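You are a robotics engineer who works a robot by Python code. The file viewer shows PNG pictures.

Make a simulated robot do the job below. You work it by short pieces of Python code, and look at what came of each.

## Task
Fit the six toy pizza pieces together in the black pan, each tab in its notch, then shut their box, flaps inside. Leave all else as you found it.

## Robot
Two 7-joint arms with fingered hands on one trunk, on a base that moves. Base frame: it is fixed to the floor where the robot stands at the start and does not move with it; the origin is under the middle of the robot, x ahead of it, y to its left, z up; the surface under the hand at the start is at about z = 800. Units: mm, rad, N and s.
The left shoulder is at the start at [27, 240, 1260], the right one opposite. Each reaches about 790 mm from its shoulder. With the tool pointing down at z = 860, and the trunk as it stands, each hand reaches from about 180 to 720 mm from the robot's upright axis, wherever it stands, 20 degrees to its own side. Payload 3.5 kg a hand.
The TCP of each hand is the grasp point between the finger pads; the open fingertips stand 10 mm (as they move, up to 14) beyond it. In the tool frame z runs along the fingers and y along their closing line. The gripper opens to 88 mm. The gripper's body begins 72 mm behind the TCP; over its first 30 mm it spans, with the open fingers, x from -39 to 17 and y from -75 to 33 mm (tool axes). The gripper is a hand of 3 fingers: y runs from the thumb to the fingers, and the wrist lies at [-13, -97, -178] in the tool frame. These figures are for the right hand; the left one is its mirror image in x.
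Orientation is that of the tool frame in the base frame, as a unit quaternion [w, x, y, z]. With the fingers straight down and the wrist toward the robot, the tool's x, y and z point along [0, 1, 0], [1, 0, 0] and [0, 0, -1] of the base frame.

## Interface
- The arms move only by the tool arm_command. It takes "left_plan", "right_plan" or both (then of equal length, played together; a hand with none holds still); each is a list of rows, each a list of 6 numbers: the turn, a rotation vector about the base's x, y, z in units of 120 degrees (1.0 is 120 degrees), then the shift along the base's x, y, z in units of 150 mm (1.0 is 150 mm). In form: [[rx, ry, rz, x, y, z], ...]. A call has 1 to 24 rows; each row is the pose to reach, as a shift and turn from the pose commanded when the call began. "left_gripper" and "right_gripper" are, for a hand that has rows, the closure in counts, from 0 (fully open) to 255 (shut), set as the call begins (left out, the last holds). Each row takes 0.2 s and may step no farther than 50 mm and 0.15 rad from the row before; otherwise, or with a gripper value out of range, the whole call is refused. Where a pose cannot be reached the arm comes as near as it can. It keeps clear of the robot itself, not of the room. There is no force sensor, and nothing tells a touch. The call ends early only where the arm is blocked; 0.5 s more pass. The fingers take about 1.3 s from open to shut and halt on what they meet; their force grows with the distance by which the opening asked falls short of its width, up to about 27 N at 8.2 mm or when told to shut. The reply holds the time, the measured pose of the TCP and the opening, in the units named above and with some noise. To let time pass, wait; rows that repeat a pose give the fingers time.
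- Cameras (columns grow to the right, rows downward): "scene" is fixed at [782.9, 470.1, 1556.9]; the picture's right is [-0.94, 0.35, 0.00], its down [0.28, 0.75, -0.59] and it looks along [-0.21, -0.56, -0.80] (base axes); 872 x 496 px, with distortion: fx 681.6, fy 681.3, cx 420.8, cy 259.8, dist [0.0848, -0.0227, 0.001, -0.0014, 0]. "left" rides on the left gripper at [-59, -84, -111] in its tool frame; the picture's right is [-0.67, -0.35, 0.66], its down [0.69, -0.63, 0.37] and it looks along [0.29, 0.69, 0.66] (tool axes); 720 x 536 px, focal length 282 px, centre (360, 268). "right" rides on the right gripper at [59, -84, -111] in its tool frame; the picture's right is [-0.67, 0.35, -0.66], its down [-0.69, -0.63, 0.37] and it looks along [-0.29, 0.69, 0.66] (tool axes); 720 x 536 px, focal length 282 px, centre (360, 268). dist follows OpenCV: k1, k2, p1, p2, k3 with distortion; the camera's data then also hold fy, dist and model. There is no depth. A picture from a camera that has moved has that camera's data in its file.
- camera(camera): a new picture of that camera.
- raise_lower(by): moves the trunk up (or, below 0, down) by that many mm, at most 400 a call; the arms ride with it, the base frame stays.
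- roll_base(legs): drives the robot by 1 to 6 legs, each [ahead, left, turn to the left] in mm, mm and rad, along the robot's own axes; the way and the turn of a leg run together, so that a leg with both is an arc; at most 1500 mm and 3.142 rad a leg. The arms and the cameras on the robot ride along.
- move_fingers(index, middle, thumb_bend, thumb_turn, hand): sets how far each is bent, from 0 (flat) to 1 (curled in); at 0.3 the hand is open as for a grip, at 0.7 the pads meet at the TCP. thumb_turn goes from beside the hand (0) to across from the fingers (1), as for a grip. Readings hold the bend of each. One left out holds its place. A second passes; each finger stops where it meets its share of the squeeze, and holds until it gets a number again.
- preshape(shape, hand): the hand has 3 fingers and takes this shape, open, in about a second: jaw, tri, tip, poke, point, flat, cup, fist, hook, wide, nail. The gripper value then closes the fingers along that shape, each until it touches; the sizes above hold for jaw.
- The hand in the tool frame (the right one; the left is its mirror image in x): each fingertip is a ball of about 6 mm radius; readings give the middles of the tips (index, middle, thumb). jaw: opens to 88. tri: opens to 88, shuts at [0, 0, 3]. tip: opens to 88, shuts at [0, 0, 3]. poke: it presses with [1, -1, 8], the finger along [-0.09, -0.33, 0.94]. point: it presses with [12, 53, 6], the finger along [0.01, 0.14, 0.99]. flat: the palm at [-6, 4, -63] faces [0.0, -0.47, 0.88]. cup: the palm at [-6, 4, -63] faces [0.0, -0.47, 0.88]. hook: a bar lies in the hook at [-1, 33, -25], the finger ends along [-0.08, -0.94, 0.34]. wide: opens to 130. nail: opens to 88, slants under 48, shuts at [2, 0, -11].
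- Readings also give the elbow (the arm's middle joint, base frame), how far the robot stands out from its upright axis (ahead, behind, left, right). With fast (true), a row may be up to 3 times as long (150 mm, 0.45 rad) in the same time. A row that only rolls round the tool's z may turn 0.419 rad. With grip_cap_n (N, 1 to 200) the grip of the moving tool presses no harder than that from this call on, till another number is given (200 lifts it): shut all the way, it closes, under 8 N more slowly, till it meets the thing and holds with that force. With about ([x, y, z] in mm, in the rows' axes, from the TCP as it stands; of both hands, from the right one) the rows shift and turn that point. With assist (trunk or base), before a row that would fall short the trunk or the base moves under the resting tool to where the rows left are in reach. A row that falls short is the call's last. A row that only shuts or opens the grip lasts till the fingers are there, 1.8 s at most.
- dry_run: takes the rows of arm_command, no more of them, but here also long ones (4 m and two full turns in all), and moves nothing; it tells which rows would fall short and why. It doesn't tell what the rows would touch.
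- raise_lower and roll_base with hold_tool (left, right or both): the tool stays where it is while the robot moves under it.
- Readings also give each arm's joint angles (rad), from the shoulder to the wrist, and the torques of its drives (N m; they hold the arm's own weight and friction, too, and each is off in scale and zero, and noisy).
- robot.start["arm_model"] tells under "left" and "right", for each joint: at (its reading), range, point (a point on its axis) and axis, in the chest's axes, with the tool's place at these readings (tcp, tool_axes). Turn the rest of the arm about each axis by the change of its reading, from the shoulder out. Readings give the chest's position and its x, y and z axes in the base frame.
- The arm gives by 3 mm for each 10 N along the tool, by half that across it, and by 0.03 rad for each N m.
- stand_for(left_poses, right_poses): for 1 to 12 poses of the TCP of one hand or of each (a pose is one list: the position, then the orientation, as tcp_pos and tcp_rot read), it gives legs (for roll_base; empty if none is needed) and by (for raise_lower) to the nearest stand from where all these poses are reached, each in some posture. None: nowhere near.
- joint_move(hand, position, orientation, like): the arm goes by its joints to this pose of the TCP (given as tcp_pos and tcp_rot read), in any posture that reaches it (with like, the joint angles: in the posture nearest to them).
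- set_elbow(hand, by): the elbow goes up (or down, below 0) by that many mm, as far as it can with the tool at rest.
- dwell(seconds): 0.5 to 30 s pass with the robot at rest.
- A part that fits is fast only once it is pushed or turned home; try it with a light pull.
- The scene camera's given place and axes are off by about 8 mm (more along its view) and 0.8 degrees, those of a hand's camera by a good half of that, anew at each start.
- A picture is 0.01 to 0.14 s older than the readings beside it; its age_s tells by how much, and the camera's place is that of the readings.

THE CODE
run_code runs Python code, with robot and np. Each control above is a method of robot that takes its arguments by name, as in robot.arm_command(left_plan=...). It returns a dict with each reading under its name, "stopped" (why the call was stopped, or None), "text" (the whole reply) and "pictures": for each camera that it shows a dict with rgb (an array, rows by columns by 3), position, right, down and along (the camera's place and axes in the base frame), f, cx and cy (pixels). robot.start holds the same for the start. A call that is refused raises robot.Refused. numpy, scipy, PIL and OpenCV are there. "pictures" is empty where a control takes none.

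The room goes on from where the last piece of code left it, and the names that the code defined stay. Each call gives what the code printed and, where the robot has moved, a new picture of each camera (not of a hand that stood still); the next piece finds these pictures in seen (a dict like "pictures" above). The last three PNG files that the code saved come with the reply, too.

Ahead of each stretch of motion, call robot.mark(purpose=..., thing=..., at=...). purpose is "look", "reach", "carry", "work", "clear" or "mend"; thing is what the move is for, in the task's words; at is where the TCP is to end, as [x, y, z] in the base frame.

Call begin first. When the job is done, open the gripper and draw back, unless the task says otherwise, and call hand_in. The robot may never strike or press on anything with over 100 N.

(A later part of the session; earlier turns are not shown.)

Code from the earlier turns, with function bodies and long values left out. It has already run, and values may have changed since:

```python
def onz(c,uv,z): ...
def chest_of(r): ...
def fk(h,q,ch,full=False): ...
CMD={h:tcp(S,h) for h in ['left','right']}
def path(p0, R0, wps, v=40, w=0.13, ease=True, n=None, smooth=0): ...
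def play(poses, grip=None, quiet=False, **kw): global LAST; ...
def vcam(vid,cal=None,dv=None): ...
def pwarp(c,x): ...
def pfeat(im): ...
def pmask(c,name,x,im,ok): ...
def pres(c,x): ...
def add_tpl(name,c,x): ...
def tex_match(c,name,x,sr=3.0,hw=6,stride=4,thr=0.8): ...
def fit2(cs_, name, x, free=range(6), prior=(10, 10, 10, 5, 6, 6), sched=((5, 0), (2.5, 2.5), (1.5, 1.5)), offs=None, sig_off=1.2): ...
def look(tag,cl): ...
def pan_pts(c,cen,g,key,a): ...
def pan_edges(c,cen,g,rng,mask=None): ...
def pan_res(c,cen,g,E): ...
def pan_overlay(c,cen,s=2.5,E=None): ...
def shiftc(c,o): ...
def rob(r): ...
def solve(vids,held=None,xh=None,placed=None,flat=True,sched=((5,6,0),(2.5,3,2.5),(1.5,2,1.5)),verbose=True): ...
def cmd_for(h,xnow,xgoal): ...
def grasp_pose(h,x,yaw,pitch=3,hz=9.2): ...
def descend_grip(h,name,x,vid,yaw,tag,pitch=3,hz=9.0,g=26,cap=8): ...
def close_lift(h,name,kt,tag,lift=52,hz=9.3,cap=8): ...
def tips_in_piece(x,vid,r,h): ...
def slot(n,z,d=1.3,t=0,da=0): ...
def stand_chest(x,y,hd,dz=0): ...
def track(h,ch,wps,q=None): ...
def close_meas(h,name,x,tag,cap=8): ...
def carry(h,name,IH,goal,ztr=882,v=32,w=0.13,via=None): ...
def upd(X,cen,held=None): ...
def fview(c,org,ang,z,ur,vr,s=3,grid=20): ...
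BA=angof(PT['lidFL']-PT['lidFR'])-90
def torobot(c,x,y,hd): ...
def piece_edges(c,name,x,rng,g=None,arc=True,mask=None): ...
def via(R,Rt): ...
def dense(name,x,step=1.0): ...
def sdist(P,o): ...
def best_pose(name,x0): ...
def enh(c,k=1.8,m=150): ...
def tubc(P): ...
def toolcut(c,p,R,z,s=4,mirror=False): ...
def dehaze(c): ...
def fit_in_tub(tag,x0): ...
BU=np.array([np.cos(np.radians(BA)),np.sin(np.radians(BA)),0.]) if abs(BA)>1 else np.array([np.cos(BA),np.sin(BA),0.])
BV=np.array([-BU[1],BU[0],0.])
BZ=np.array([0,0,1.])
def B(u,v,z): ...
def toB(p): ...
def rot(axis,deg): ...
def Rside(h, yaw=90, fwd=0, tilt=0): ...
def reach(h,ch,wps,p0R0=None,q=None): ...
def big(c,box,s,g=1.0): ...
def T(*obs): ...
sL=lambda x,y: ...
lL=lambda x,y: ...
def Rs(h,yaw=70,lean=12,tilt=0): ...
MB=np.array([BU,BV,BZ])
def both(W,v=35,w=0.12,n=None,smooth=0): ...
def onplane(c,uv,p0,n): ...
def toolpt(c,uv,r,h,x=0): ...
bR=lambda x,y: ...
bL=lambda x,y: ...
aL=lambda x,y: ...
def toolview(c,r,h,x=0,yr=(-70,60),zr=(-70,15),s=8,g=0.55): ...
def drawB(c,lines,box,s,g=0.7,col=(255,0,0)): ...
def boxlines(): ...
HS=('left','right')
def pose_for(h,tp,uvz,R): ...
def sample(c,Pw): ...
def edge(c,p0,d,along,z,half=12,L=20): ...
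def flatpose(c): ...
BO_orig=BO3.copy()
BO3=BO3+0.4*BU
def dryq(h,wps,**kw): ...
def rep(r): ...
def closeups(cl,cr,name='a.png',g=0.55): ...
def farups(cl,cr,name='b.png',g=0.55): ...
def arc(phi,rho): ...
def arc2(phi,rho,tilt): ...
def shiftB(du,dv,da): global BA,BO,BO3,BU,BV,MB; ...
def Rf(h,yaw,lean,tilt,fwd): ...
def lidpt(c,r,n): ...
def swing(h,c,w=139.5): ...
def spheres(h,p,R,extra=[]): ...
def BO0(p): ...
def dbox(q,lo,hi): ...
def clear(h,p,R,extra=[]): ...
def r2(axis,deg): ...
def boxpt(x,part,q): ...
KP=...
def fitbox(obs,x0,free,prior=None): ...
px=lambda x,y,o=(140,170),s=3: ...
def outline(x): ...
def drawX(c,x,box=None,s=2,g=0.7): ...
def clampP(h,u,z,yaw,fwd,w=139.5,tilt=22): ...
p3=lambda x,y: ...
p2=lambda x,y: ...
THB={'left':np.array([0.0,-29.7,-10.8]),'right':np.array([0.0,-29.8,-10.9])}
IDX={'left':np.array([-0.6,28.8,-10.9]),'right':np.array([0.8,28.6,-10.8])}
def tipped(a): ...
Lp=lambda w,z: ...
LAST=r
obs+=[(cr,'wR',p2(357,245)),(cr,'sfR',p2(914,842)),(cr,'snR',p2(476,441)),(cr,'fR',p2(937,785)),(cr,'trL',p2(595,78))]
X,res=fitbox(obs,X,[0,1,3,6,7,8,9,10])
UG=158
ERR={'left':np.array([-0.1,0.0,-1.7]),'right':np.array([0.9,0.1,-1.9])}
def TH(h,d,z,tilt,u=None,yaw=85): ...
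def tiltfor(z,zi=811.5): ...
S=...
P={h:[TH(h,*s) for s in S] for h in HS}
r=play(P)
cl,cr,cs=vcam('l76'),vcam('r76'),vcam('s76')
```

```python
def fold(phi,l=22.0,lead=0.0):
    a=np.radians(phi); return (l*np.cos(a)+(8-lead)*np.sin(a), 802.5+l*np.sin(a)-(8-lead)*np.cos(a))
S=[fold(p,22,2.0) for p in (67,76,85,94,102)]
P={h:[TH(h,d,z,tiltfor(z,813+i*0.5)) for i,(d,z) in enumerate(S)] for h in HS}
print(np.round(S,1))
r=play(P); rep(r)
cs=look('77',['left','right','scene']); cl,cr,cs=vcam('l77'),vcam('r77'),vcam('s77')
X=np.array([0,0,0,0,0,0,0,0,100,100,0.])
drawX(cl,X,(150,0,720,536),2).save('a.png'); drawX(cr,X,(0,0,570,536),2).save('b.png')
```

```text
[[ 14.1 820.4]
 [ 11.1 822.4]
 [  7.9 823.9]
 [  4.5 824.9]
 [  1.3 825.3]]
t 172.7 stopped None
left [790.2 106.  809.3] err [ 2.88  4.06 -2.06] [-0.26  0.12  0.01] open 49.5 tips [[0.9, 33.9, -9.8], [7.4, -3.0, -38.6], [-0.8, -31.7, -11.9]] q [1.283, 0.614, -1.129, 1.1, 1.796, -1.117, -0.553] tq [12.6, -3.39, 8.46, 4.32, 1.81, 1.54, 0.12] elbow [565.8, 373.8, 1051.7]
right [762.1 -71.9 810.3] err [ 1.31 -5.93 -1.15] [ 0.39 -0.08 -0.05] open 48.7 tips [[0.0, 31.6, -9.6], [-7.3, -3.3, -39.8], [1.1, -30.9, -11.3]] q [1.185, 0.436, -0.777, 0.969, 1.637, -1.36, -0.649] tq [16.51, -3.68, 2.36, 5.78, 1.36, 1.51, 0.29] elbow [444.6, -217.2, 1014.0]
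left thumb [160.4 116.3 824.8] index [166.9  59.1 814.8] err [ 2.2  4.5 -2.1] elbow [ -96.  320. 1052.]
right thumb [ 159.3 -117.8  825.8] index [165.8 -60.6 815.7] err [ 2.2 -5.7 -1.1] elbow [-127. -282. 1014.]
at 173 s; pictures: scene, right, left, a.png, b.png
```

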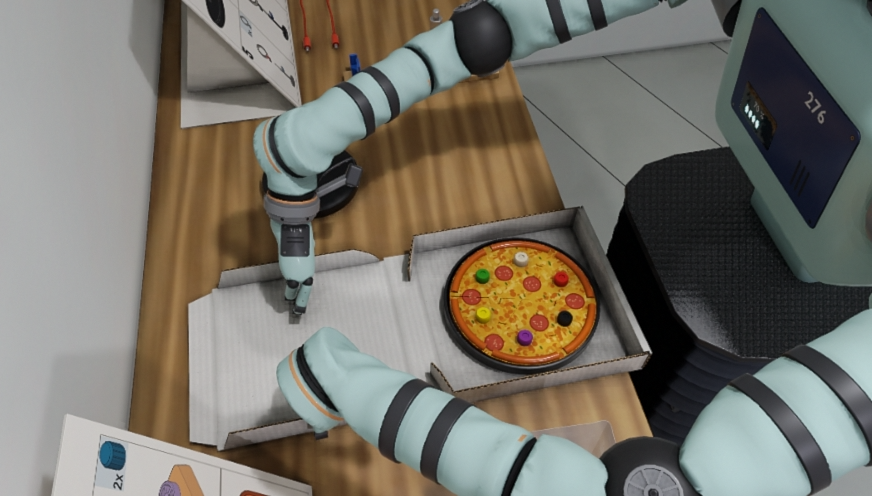

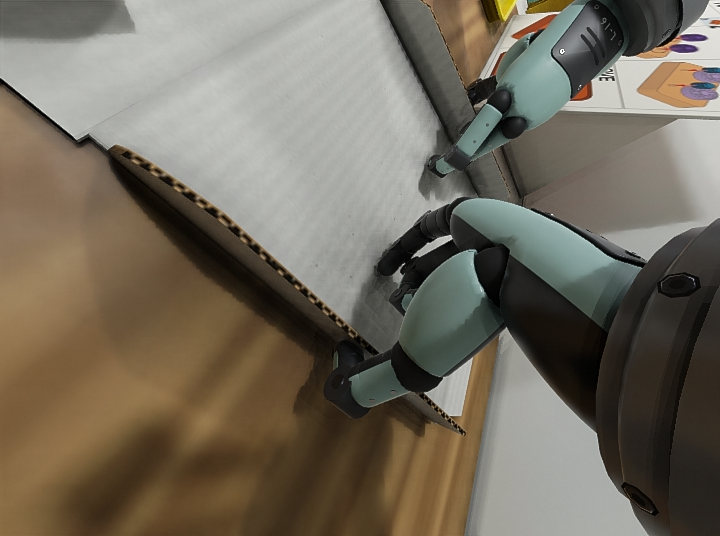

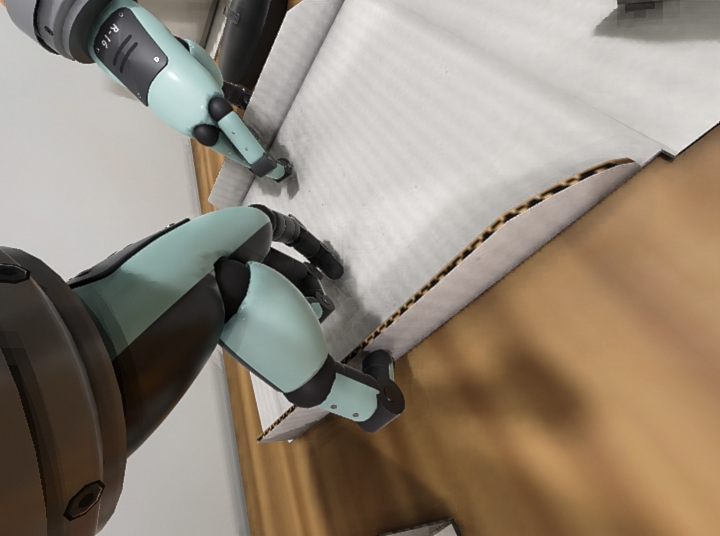

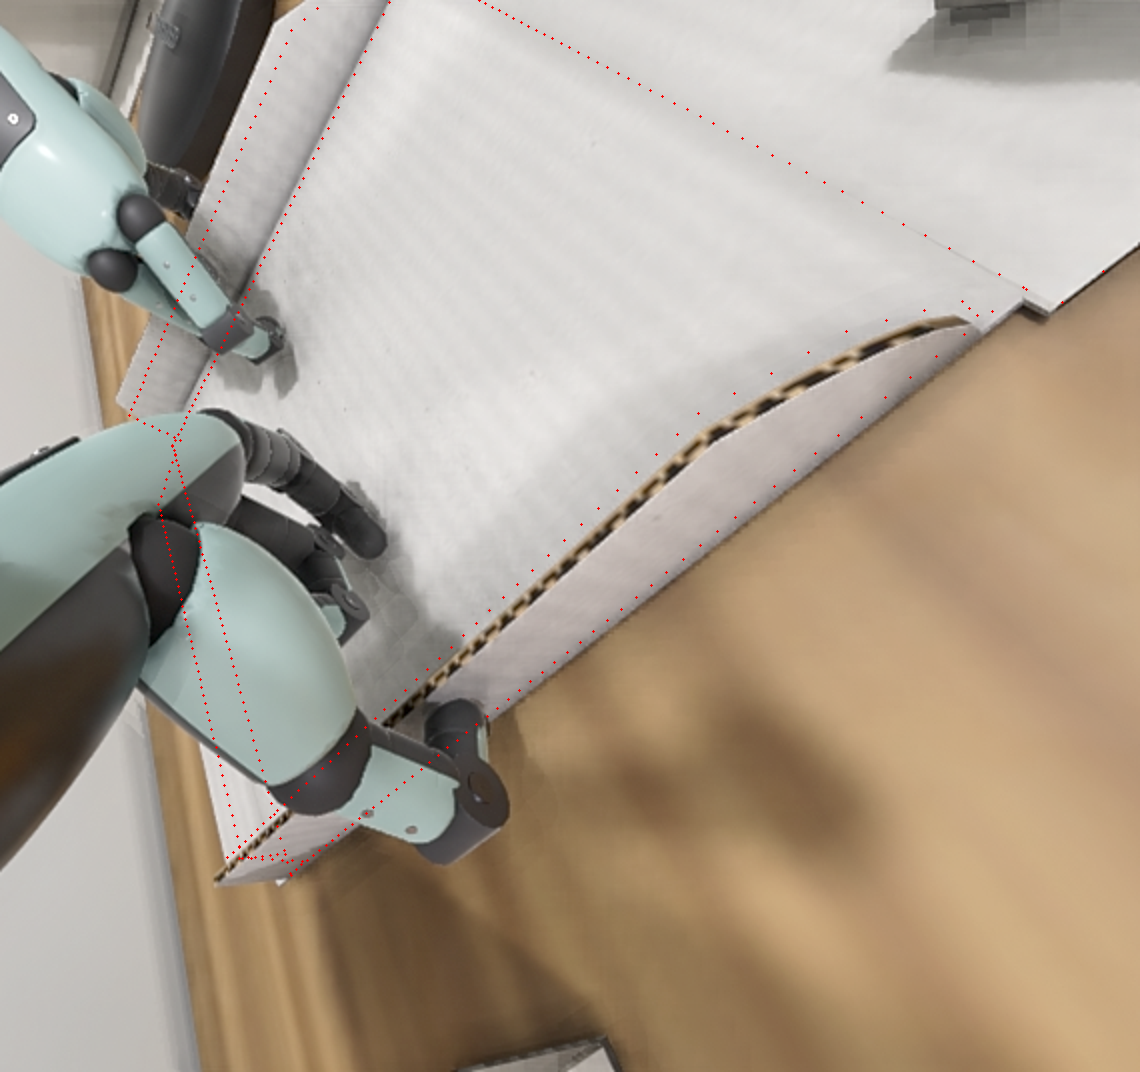

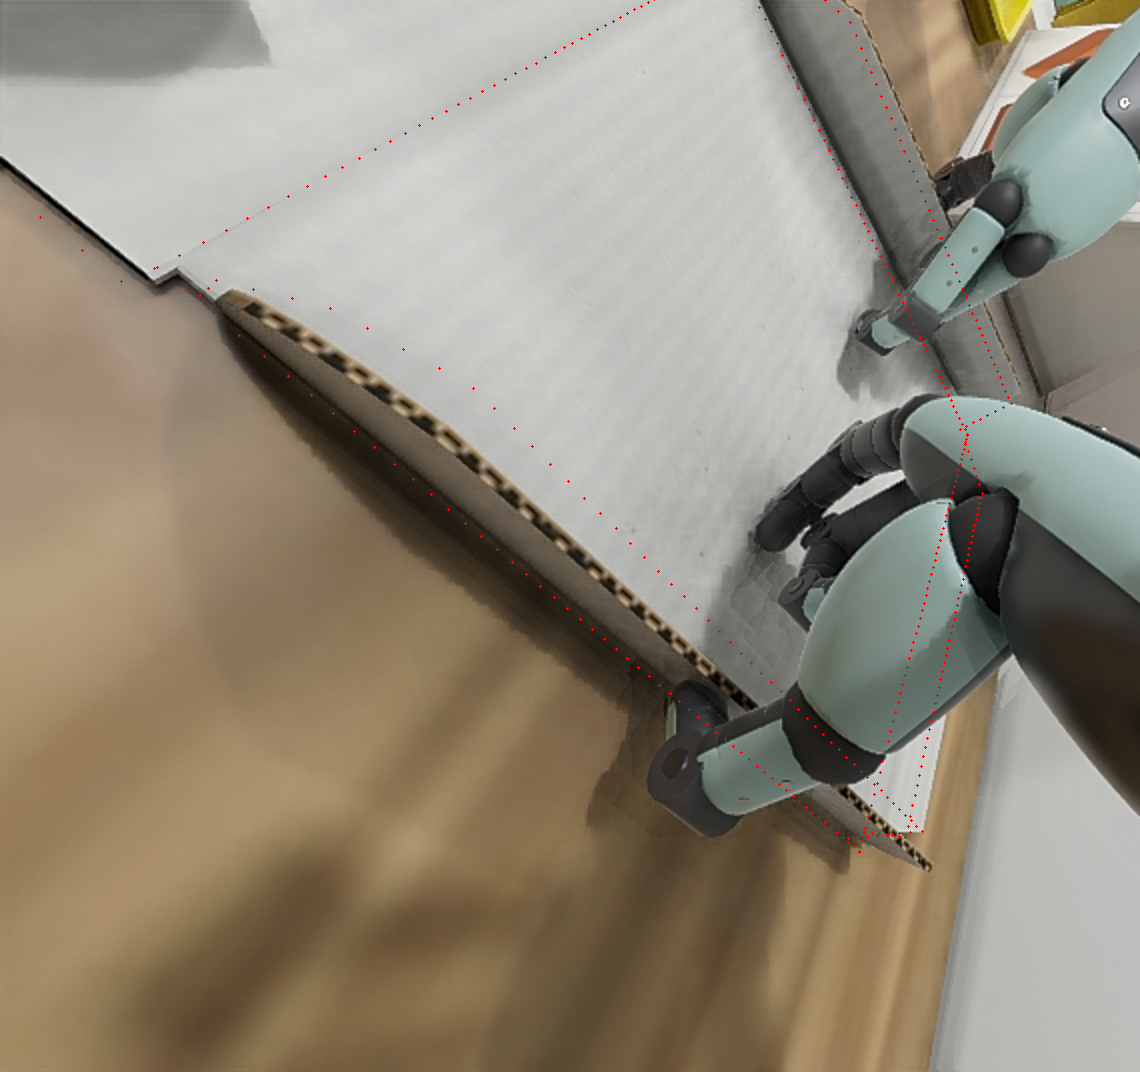

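```python
KP.update({'snLm':('L',(82,141.5,0)),'sfLm':('L',(254,141.5,0)),'snRm':('R',(82,-141.5,0)),'sfRm':('R',(254,-141.5,0)),
           'cL':('D',(48,111,0)),'cR':('D',(48,-111,0))})
big(cs,(170,220,450,470),4).save('a.png')
pl=lambda x,y:px(x,y,(150,0),2)
obs=[(cl,'snLm',pl(712,434)),(cl,'sfLm',pl(216,881)),(cl,'wL',pl(1051,310)),(cl,'sfR',pl(117,401)),(cl,'snR',pl(274,22)),
     (cr,'sfRm',p2(931,867)),(cr,'wR',p2(156,280)),(cr,'snL',p2(858,8)),(cr,'fR',p2(921,830))]
X,res=fitbox(obs,X,[0,1,6,7,8,9],prior=lambda x:[x[0]*0.3,(x[6]-x[7])*1.0]); print(res.round(1))
```

```text
{'du': 1.2, 'dv': 1.5, 'dz': 0.0, 'yaw': 0.0, 'tilt': 0.0, 'roll': 0.0, 'alpha': 1.1, 'gamma': -0.2, 'phiL': 96.5, 'phiR': 83.2, 'phiF': 0.0} rms 2.81
[ 0.   0.6 -0.6 -0.3  5.9  1.5 -0.8  1.6  2.3  0.   0.3  0.6 -8.3  0.4  0.1  5.1 -0.8  3.8  0.4  1.3]
at 173 s; pictures: a.png
```

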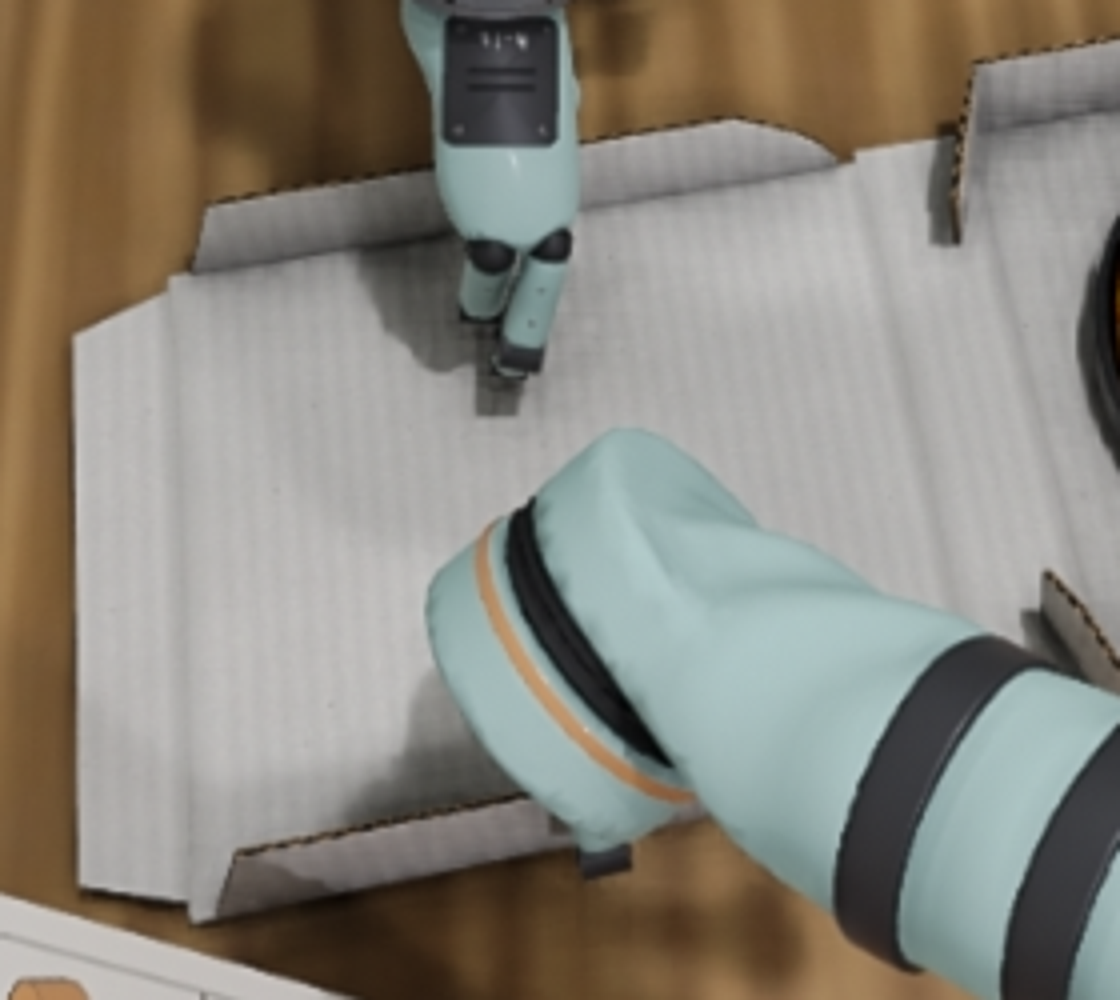

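```python
p4=lambda x,y:px(x,y,(170,220),4)
obs=[(cs,k,p4(*xy)) for k,xy in dict(fR=(73,335),fL=(80,884),dR=(169,277),dL=(192,921),sfRm=(207,205),snRm=(735,118),sfLm=(237,852),wR=(857,149),trR=(976,64)).items()]
X,res=fitbox(obs,X,[0,1,3,6,7,8,9],prior=lambda x:[(x[6]-x[7])*1.0]); print(res.round(1))
print(LAST['left_joint torques'],LAST['right_joint torques'])
# contact force estimate from the change in joint torques
def jac(h,q,ch):
    p0=fk(h,q,ch)[0]; return np.array([(fk(h,q+np.eye(7)[i]*1e-4,ch)[0]-p0)/1e-4 for i in range(7)]).T/1000
free={'left':np.array([10.67,6.47,6.2,1.45,-0.14,0.06,0.03]),'right':np.array([14.87,5.87,2.63,2.46,0.08,0.08,0.16])}
for h in HS:
    J=jac(h,np.array(LAST[h+'_joint angles']),chest_of(LAST)); d=np.array(LAST[h+'_joint torques'])-free[h]
    F=np.linalg.lstsq(J.T,d,rcond=None)[0]; print(h,(MB@F).round(1),(J.T@F-d).round(1))
```

```text
{'du': -0.3, 'dv': 1.8, 'dz': 0.0, 'yaw': 0.4, 'tilt': 0.0, 'roll': 0.0, 'alpha': 0.6, 'gamma': 0.5, 'phiL': 96.0, 'phiR': 80.4, 'phiF': 0.0} rms 0.35
[ 0.7 -0.4  0.4  0.5  0.2 -0.5  0.2 -0.1 -0.3 -0.1  0.   0.1 -0.2  0.  -0.5  0.5 -0.5  0.2  0. ]
[12.6, -3.39, 8.46, 4.32, 1.81, 1.54, 0.12] [16.51, -3.68, 2.36, 5.78, 1.36, 1.51, 0.29]
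left [  5.8 -17.2  -5.2] [ 0.1  0.5 -0.8  0.9 -0.5  1.1 -0. ]
right [ 4.3 15.6 -4.5] [-0.3  0.3  0.1  0.1  0.6  0.8 -0. ]
at 173 s; pictures: none, as the robot has not moved
```

```python
d0,z0=S[-1]
P={'right':[TH('right',d0-1,z0+2.5,tiltfor(z0+2.5,813.5)),TH('right',d0-3.5,z0+4.5,tiltfor(z0+4.5,813)),TH('right',d0-7,z0+5,tiltfor(z0+5,813))],
   'left':[TH('left',d0,z0-1,tiltfor(z0-1,815)),TH('left',d0,z0-2,tiltfor(z0-2,815)),TH('left',d0,z0-2,tiltfor(z0-2,815))]}
r=play(P); rep(r)
cs=look('78',['left','right','scene']); cl,cr,cs=vcam('l78'),vcam('r78'),vcam('s78')
big(cs,(170,220,450,470),4).save('a.png'); closeups(cl,cr,'b.png')
def force(r):
    for h in HS:
        J=jac(h,np.array(r[h+'_joint angles']),chest_of(r)); d=np.array(r[h+'_joint torques'])-free[h]
        print(h,(MB@np.linalg.lstsq(J.T,d,rcond=None)[0]).round(1))
force(r)
```

```text
t 173.8 stopped None
right [764.6 -65.6 810. ] err [ 2.61 -4.21 -3.21] [-0.   -0.19 -0.11] open 47.4 tips [[0.1, 28.9, -10.5], [-7.3, -3.3, -39.8], [0.0, -29.7, -10.5]] q [1.244, 0.398, -0.848, 0.942, 1.564, -1.414, -0.525] tq [16.82, -2.81, 2.77, 5.03, 1.25, 1.38, 0.31] elbow [457.5, -199.6, 1026.0]
left [787.9 105.3 808.4] err [ 0.82  3.9  -1.92] [0.26 0.27 0.17] open 47.5 tips [[0.1, 28.3, -11.3], [8.1, -2.2, -39.8], [-0.6, -31.9, -10.2]] q [1.271, 0.616, -1.114, 1.098, 1.81, -1.105, -0.581] tq [12.28, -0.91, 8.59, 3.62, 1.58, 1.45, 0.13] elbow [562.0, 381.5, 1046.6]
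left thumb [158.3 115.7 823.2] index [164.6  58.2 814.6] err [ 0.2  4.  -1.9] elbow [-101.  327. 1047.]
right thumb [ 160.2 -108.8  828.9] index [168.1 -53.6 811.5] err [ 3.2 -3.8 -3.2] elbow [-117. -263. 1026.]
left [  4.9 -13.3  -3.4]
right [ 5.  14.1 -4.3]
at 174 s; pictures: scene, right, a.png, b.png
```

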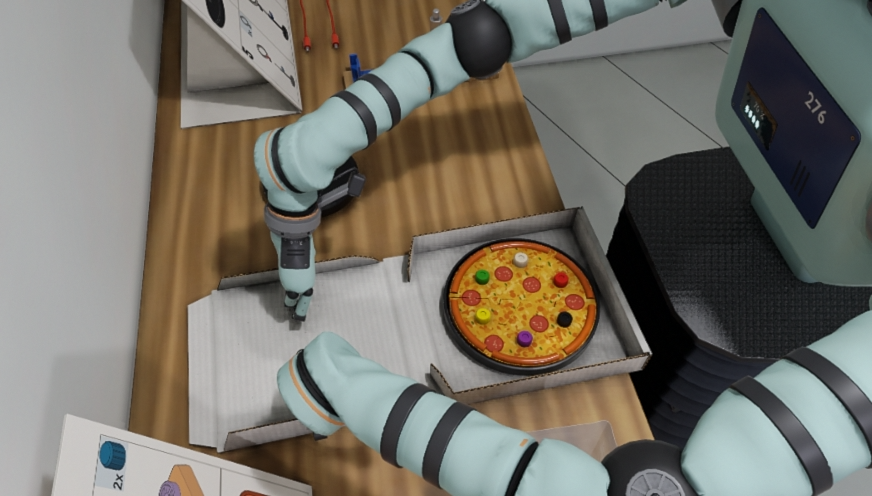

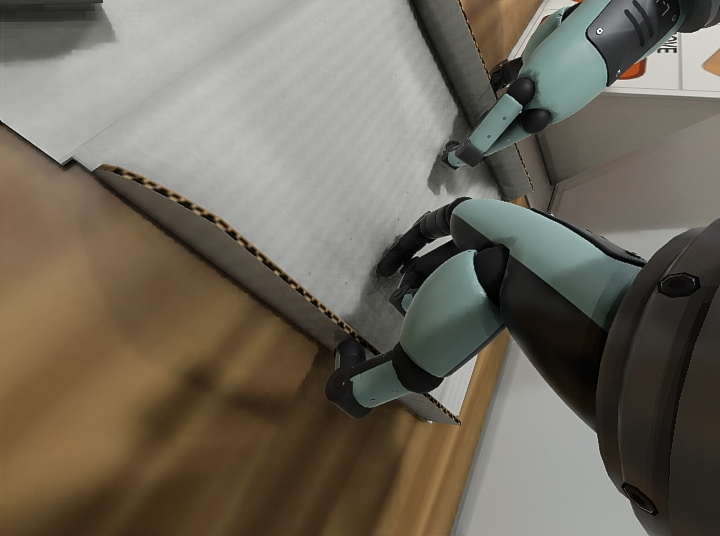

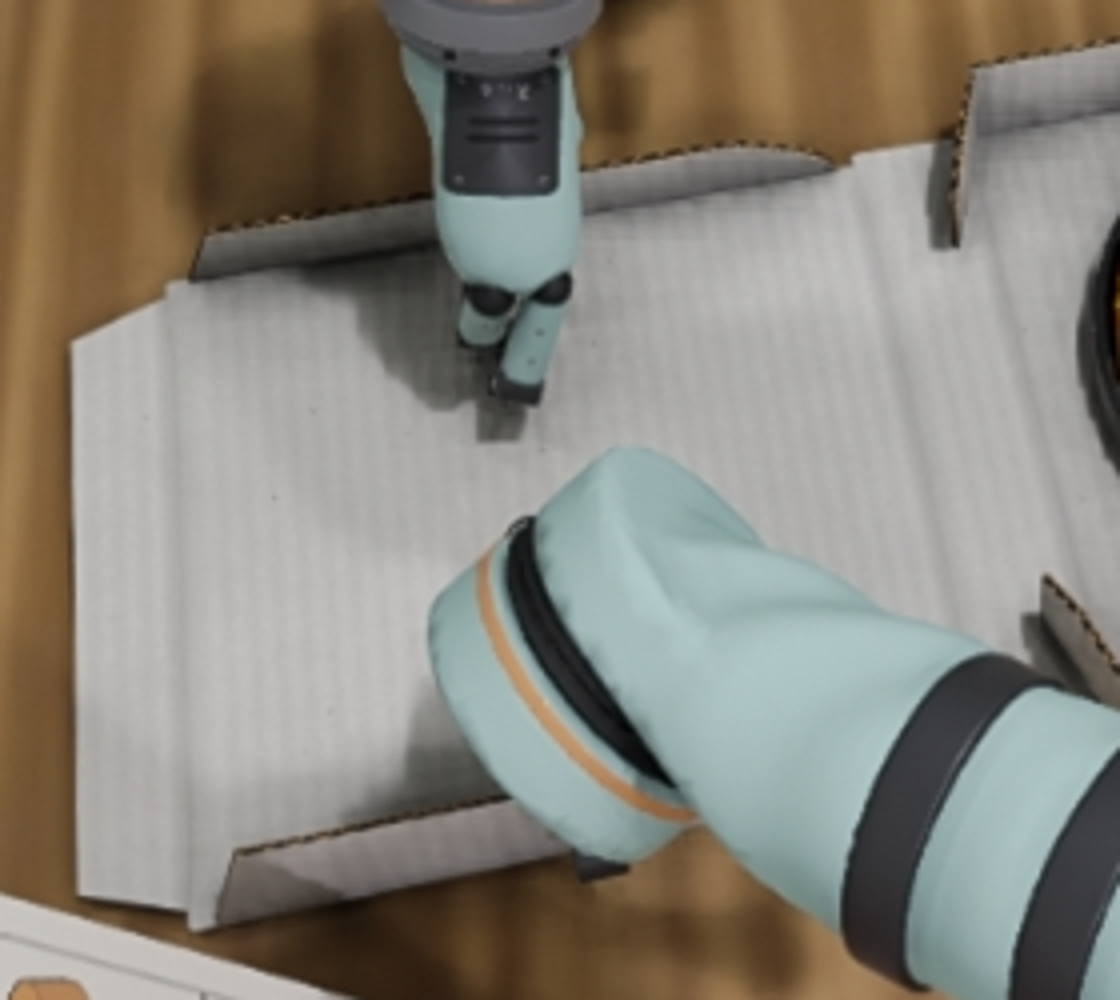

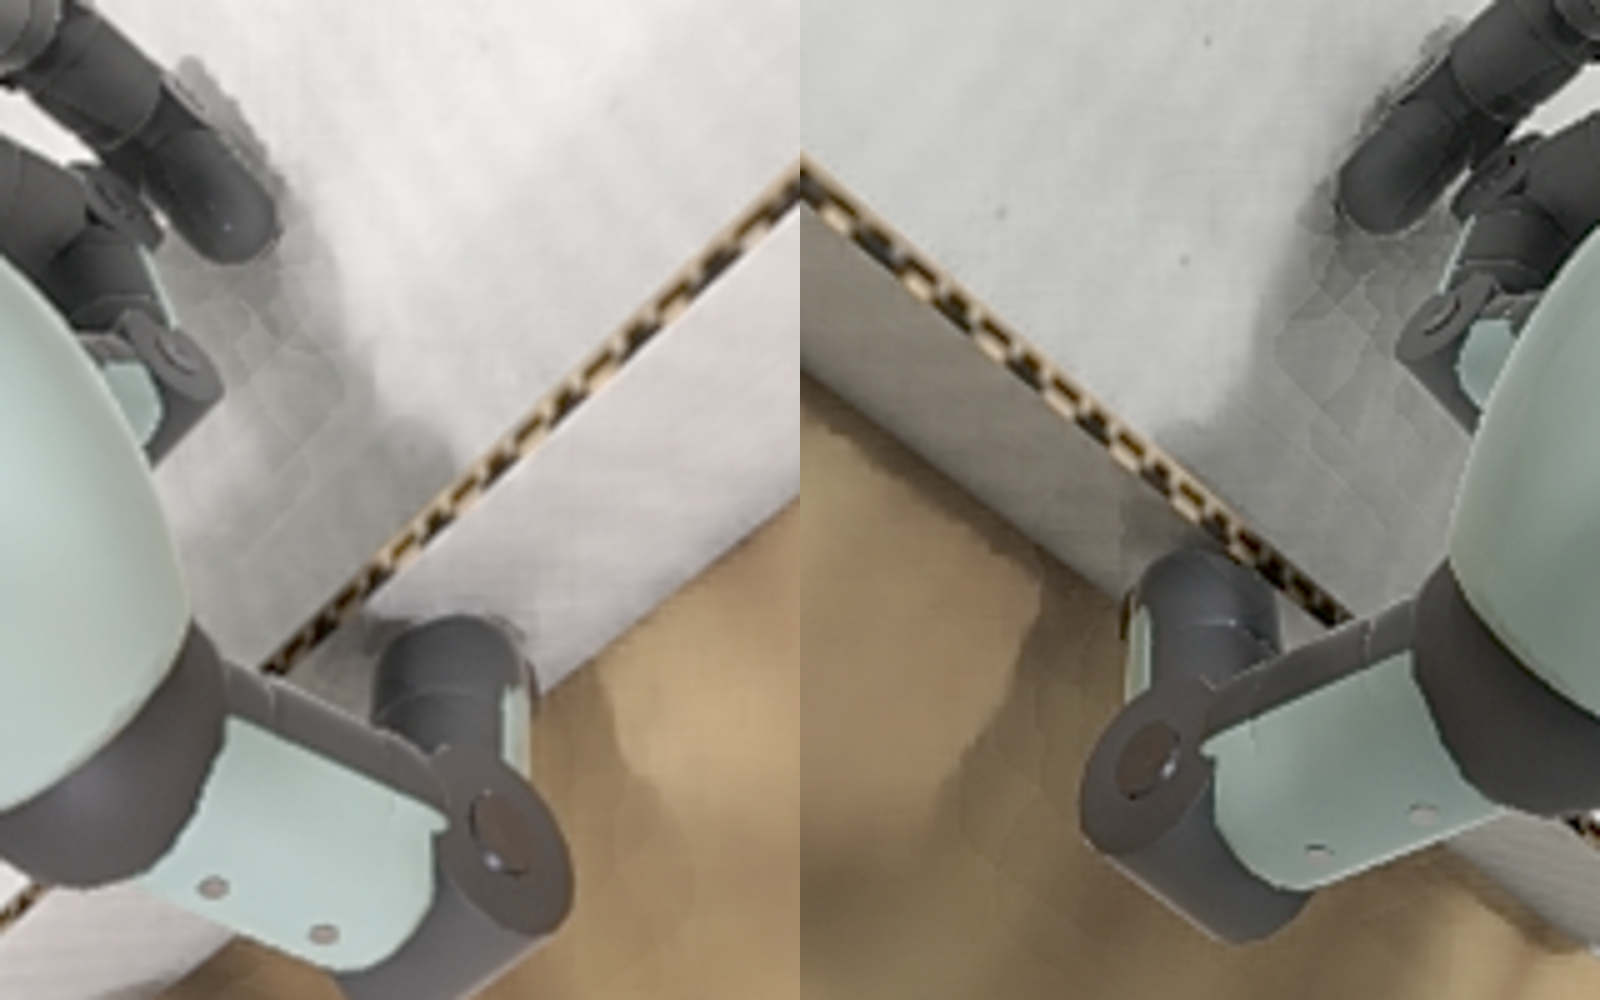

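```python
obs=[(cs,k,p4(*xy)) for k,xy in dict(fR=(72,341),fL=(78,893),dR=(165,283),dL=(189,930),sfRm=(206,233),snRm=(731,146),sfLm=(236,853),wR=(853,153),trR=(974,68)).items()]
X,res=fitbox(obs,X,[0,1,3,6,7,8,9],prior=lambda x:[(x[6]-x[7])*1.0])
shiftB(X[0],X[1],X[3]); X[[0,1,3]]=0
for h in HS: print(h,toB(CMD[h][0]+ERR[h]+CMD[h][1]@THB[h]).round(1))
robot.mark(purpose='clear',thing='box: let the side flaps go',at=B(UG,112,812).round().tolist())
P={'left':[TH('left',2,824,-10),TH('left',9,823,-7),TH('left',17,821,-3),TH('left',25,819,2),TH('left',29,818,5)],
   'right':[TH('right',1,829,-15),TH('right',9,826,-10),TH('right',17,822,-4),TH('right',25,819,2),TH('right',29,818,5)]}
r=play(P); rep(r); force(r)
cs=look('79',['left','right','scene']); cl,cr,cs=vcam('l79'),vcam('r79'),vcam('s79')
big(cs,(170,220,450,470),4).save('a.png'); closeups(cl,cr,'b.png')
```

```text
{'du': 0.8, 'dv': 3.2, 'dz': 0.0, 'yaw': 0.5, 'tilt': 0.0, 'roll': 0.0, 'alpha': 0.5, 'gamma': 0.5, 'phiL': 100.1, 'phiR': 97.6, 'phiF': 0.0} rms 0.48
left [158.2 107.2 823.3]
right [ 156.3 -109.4  830.3]
t 175.6 stopped None
left [789.6 131.9 810. ] err [-0.55  1.08 -1.71] [-0.12  0.04  0.32] open 46.5 tips [[0.1, 28.3, -11.3], [8.1, -2.2, -39.8], [0.3, -29.4, -10.5]] q [1.11, 0.698, -0.929, 1.129, 1.997, -1.051, -0.887] tq [9.35, 8.4, 6.78, 2.4, 0.06, 0.1, 0.05] elbow [546.2, 420.9, 1022.1]
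right [760.9 -87.  809.5] err [ 2.68 -1.56 -2.32] [-0.02 -0.15 -0.1 ] open 47.4 tips [[0.1, 28.9, -10.5], [-7.3, -3.3, -39.8], [0.0, -29.7, -10.5]] q [1.08, 0.473, -0.604, 0.942, 1.843, -1.332, -0.942] tq [14.52, 6.29, 2.29, 2.78, 0.21, 0.23, 0.16] elbow [426.5, -235.8, 995.3]
left thumb [157.2 140.5 817.9] index [161.   82.3 823. ] err [-0.7  1.  -1.7] elbow [-120.  362. 1022.]
right thumb [ 159.9 -140.9  817.6] index [163.3 -82.8 822.3] err [ 2.9 -1.2 -2.3] elbow [-146. -305.  995.]
left [-7.4  4.8  4.6]
right [-2.  -0.8  0.8]
at 176 s; pictures: scene, right, left, a.png, b.png
```

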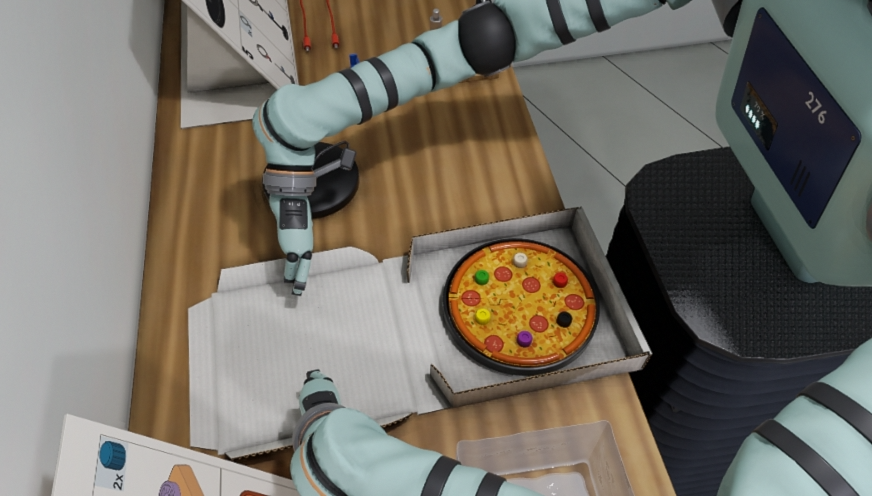

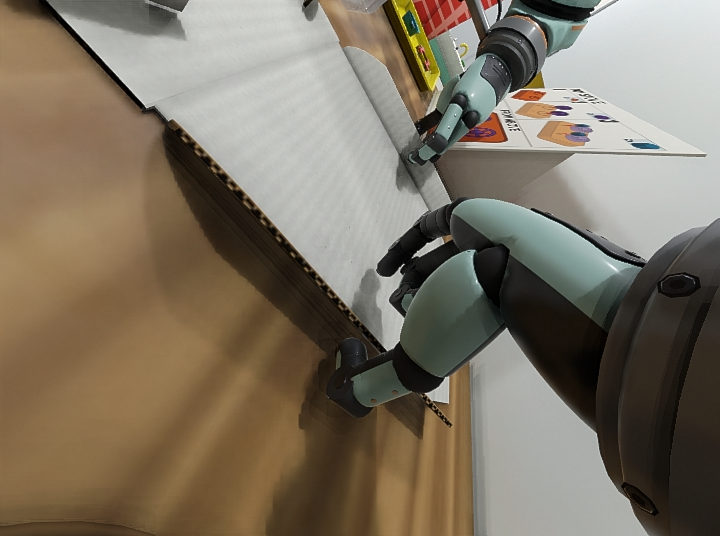

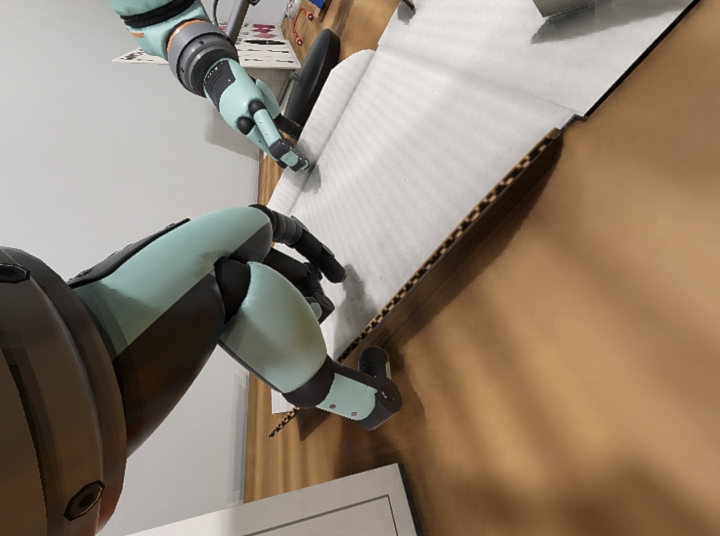

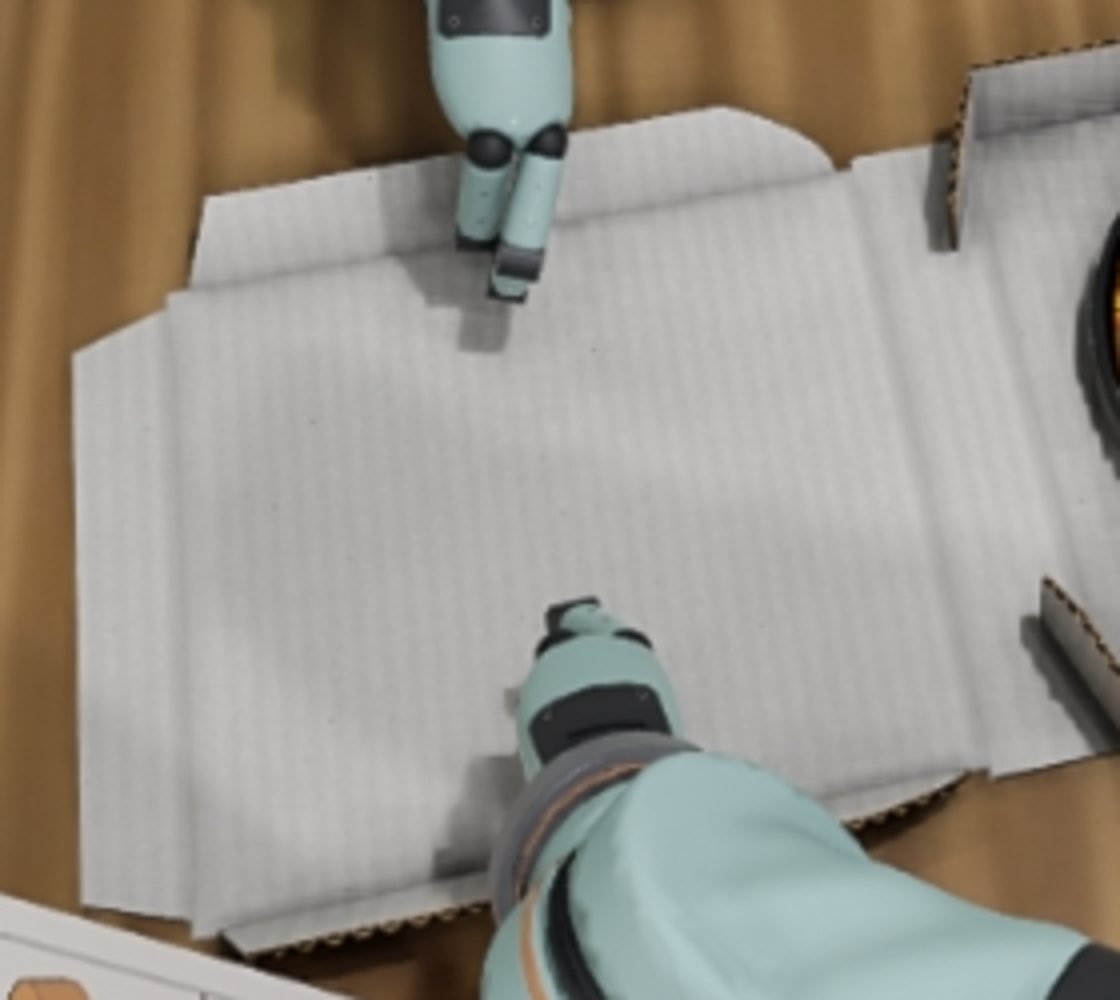

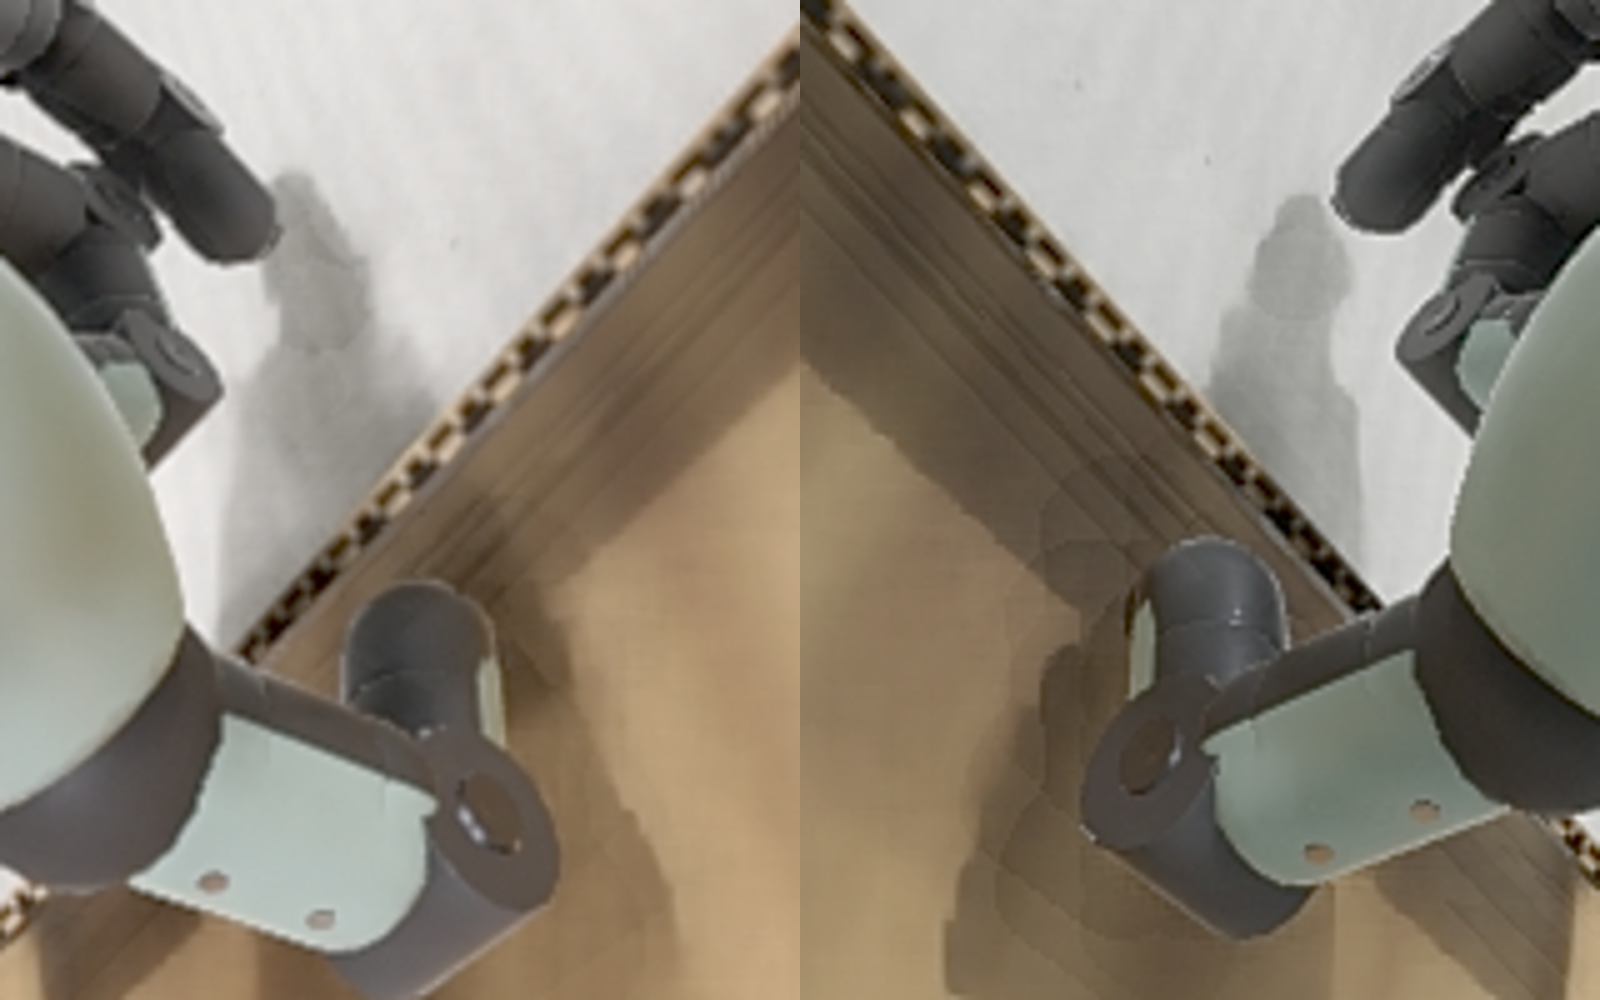

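```python
KP.update({'sfLo':('L',(254,141.5,1.5))})
obs=[(cs,k,p4(*xy)) for k,xy in dict(fR=(72,354),fL=(82,903),dR=(166,295),dL=(194,938),sfR=(205,197),snR=(722,107),sfL=(243,955),wR=(852,157),wL=(990,775),trR=(973,70)).items()]
X,res=fitbox(obs,X,[0,1,3,6,7,8,9],prior=lambda x:[(x[6]-x[7])*1.0]); print(res.round(1))
shiftB(X[0],X[1],X[3]); X[[0,1,3]]=0
print(BA,BO0(BO3).round(1))
print('right ear tip bottom',toB(onz(cs,p4(953,249),806)).round(1),'left ear tip top',toB(onz(cs,p4(1045,578),832)).round(1))
rep(LAST)
```

```text
{'du': 0.6, 'dv': 0.3, 'dz': 0.0, 'yaw': 0.1, 'tilt': 0.0, 'roll': 0.0, 'alpha': -0.1, 'gamma': -0.1, 'phiL': 50.0, 'phiR': 47.3, 'phiF': 0.0} rms 0.42
[ 0.6 -0.4  0.2  0.5  0.4 -0.7 -0.2  0.1 -0.2  0.2  0.3 -0.5 -0.2  0.  -0.5  0.1  0.4  0.5 -1.  -0.1 -0. ]
-8.04798735996556 [-38.8   9.1   0. ]
right ear tip bottom [ 15.9 -69.  806. ] left ear tip top [ 16.1  70.  832. ]
left thumb [156.8 139.9 817.9] index [160.5  81.7 823. ] err [-0.7  1.  -1.7] elbow [-120.  362. 1022.]
right thumb [ 159.  -141.5  817.6] index [162.5 -83.4 822.3] err [ 2.9 -1.2 -2.3] elbow [-147. -305.  995.]
at 176 s; pictures: none, as the robot has not moved
```

```python
NP=np.array([1.0,0,-11.0])   # nail pinch point
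def pinchR(tilt=24): return pose_for('right',NP,(UG,110.5+13.2,802.5+17.5),Rs('right',88,12,tilt))
# rigid shift of the box to its first place
def toOrig(pose,f=1.0,du=-4.0):
    p,R=pose; da=(-11.026-BA)*f; Q=rot(BZ,da)
    tgt=BO_orig+du*np.array([np.cos(np.radians(-11.026)),np.sin(np.radians(-11.026)),0])
    return (BO3+(tgt-BO3)*f+Q@(p-BO3),Q@R)
Lpress=pose_for('left',IDX['left'],(UG+2,80,809.5),Rs('left',85,12,-5))
print(clear('left',*Lpress),clear('left',*toOrig(Lpress)),clear('right',*pinchR()),clear('right',*toOrig(pinchR())))
print(dryq('left',[Lpress,toOrig(Lpress)]),'|',dryq('right',[pinchR(),toOrig(pinchR())]))
for k,uv in dict(yellow=(483,315),green=(482,276),white=(520,259),red=(561,279),black=(565,318),purple=(525,338)).items(): print(k,toB(onz(cs,uv,830)).round())
# swing: hand rides with the lid
def lidT(al,ga):
    h1=B(3,0,802.5); h2=B(43,0,802.5); Qa=rot(BV,-al); Qg=rot(BV,-ga)
    return (lambda p:h1+Qa@(h2+Qg@(p-h2)-h1)),Qa@Qg
def swingR(al,ga,piv=0):
    p,R=pinchR(); c=p+ERR['right']+R@NP; f,Q=lidT(al,ga); R2=Q@R; R2=rot(R2[:,1],piv)@R2
    return (f(c)-R2@NP-ERR['right'],R2)
print((MB@swingR(0,0,10)[1]).round(2))
SW=[(0,0,0),(10,6,4),(25,17,10),(42,28,16),(60,33,22),(75,34,24),(86,34,24)]
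w=[toOrig(swingR(*s)) for s in SW]
print(dryq('right',w)); print([clear('right',*p)['table'] for p in w])
rr=track('right',chest_of(LAST),path(*CMD['right'],w),np.array(LAST['right_joint angles']))
for x in rr[::3]+[rr[-1]]: print(round(x[0],2),np.round(x[1],2),BO0(x[2]).round())
```

```text
{'tub': 26, 'table': 9, 'card': 29, 'lamp': 248} {'tub': 72, 'table': 9, 'card': 19, 'lamp': 236} {'tub': 302, 'table': 2, 'card': 254, 'lamp': 17} {'tub': 332, 'table': 2, 'card': 269, 'lamp': 2}
every row is in reach | right hand would fall short: row 2 (row 2: the arm is stretched; short by 17.0 mm and 0.017 rad; the last pose is in reach with the trunk moved by -100.0 mm; with assist the robot looks for a place from which the rows are in reach
yellow [-63.  17. 830.]
green [-77. -41. 830.]
white [-134.  -56.  830.]
red [-176.  -14.  830.]
black [-161.   43.  830.]
purple [-104.   59.  830.]
[[-1.   -0.05  0.03]
 [-0.04  0.92  0.4 ]
 [-0.05  0.4  -0.92]]
right hand would fall short: row 1 (row 1: the arm is stretched; short by 8.0 mm and 0.052 rad; another posture of the arm reaches the last pose; with assist the robot looks for a place from which the rows are in reach)
[2, 41, 90, 98, 90, 70, 50]
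0.0 [ 1.08  0.45 -0.55  0.86  1.92 -1.35 -1.06] [-167. -301.  994.]
0.05 [ 1.35  0.34 -0.31  0.06  2.25 -1.61 -1.68] [-131. -248. 1060.]
0.32 [ 1.38  0.37 -0.12  0.06  2.24 -1.8  -1.92] [-127. -261. 1077.]
0.62 [ 1.34  0.41 -0.04  0.06  2.44 -2.04 -2.23] [-131. -275. 1070.]
0.89 [ 1.2   0.39  0.03  0.06  2.8  -2.34 -2.64] [-147. -286. 1028.]
0.97 [ 1.02  0.26  1.9   0.06  1.56 -2.82 -2.97] [-200. -298.  947.]
0.97 [ 0.98  0.25  1.23  0.06  2.26 -2.83 -2.97] [-195. -294.  951.]
at 176 s; pictures: scene
```

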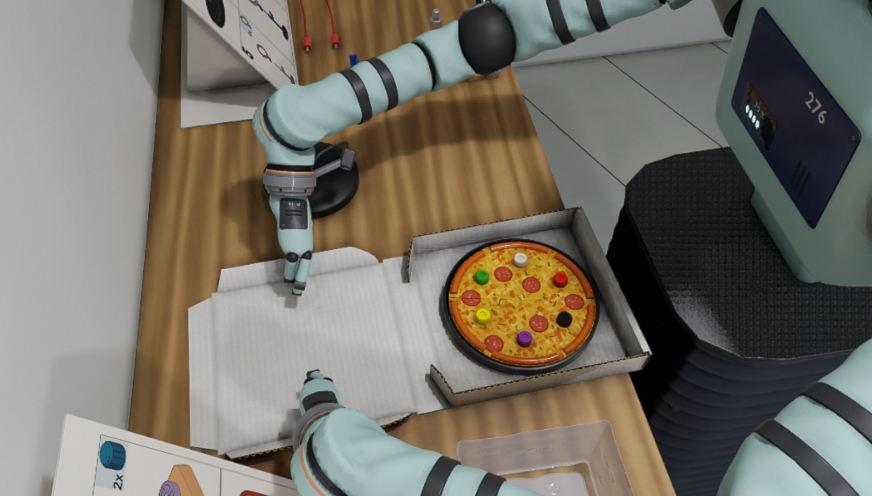

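```python
UP=150
def pinchR(tilt=22,lean=18): return pose_for('right',NP,(UP,110.5+13.2,802.5+18),Rs('right',88,lean,tilt))
SH=(25,-4,-2.0)
def shifted(pose,f=1.0):
    p,R=pose; Q=rot(BZ,SH[2]*f); return (BO3+(SH[0]*BU+SH[1]*BV)*f+Q@(p-BO3),Q@R)
print(clear('left',*shifted(Lpress)),clear('right',*pinchR()),clear('right',*shifted(pinchR())))
SW=[(0,0,0),(4,2,0),(10,6,3),(25,17,10),(42,28,18),(60,33,26),(75,34,30),(86,34,30)]
w=[pinchR()]+[shifted(swingR(*s)) for s in SW]
print(dryq('right',w)); print([clear('right',*p) for p in w][:4])
rr=track('right',chest_of(LAST),path(*CMD['right'],w),np.array(LAST['right_joint angles']))
for x in rr[::3]+[rr[-1]]: print(round(x[0],2),np.round(x[1],2),BO0(x[2]).round())
```

```text
{'tub': 57, 'table': 9, 'card': 20, 'lamp': 243} {'tub': 296, 'table': 5, 'card': 255, 'lamp': 14} {'tub': 313, 'table': 5, 'card': 260, 'lamp': 14}
every row is in reach
[{'tub': 296, 'table': 5, 'card': 255, 'lamp': 14}, {'tub': 313, 'table': 5, 'card': 260, 'lamp': 14}, {'tub': 310, 'table': 19, 'card': 261, 'lamp': 19}, {'tub': 305, 'table': 41, 'card': 265, 'lamp': 31}]
0.0 [ 1.05  0.47 -0.56  0.94  1.89 -1.33 -1.03] [-173. -308.  987.]
0.0 [ 1.02  0.44 -0.38  0.77  2.11 -1.39 -1.41] [-178. -306.  979.]
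0.0 [ 0.79  0.55 -0.32  1.35  1.94 -1.19 -1.48] [-228. -357.  943.]
0.0 [ 0.57  0.58 -0.23  1.76  1.75 -1.05 -1.65] [-284. -380.  911.]
0.0 [ 0.29  0.53 -0.16  2.09  1.6  -0.93 -1.97] [-364. -380.  876.]
0.0 [-0.    0.38 -0.13  2.19  1.76 -0.82 -2.71] [-459. -348.  851.]
0.0 [-0.04  0.35 -0.13  2.18  1.83 -0.84 -2.85] [-471. -340.  849.]
at 176 s; pictures: scene
```

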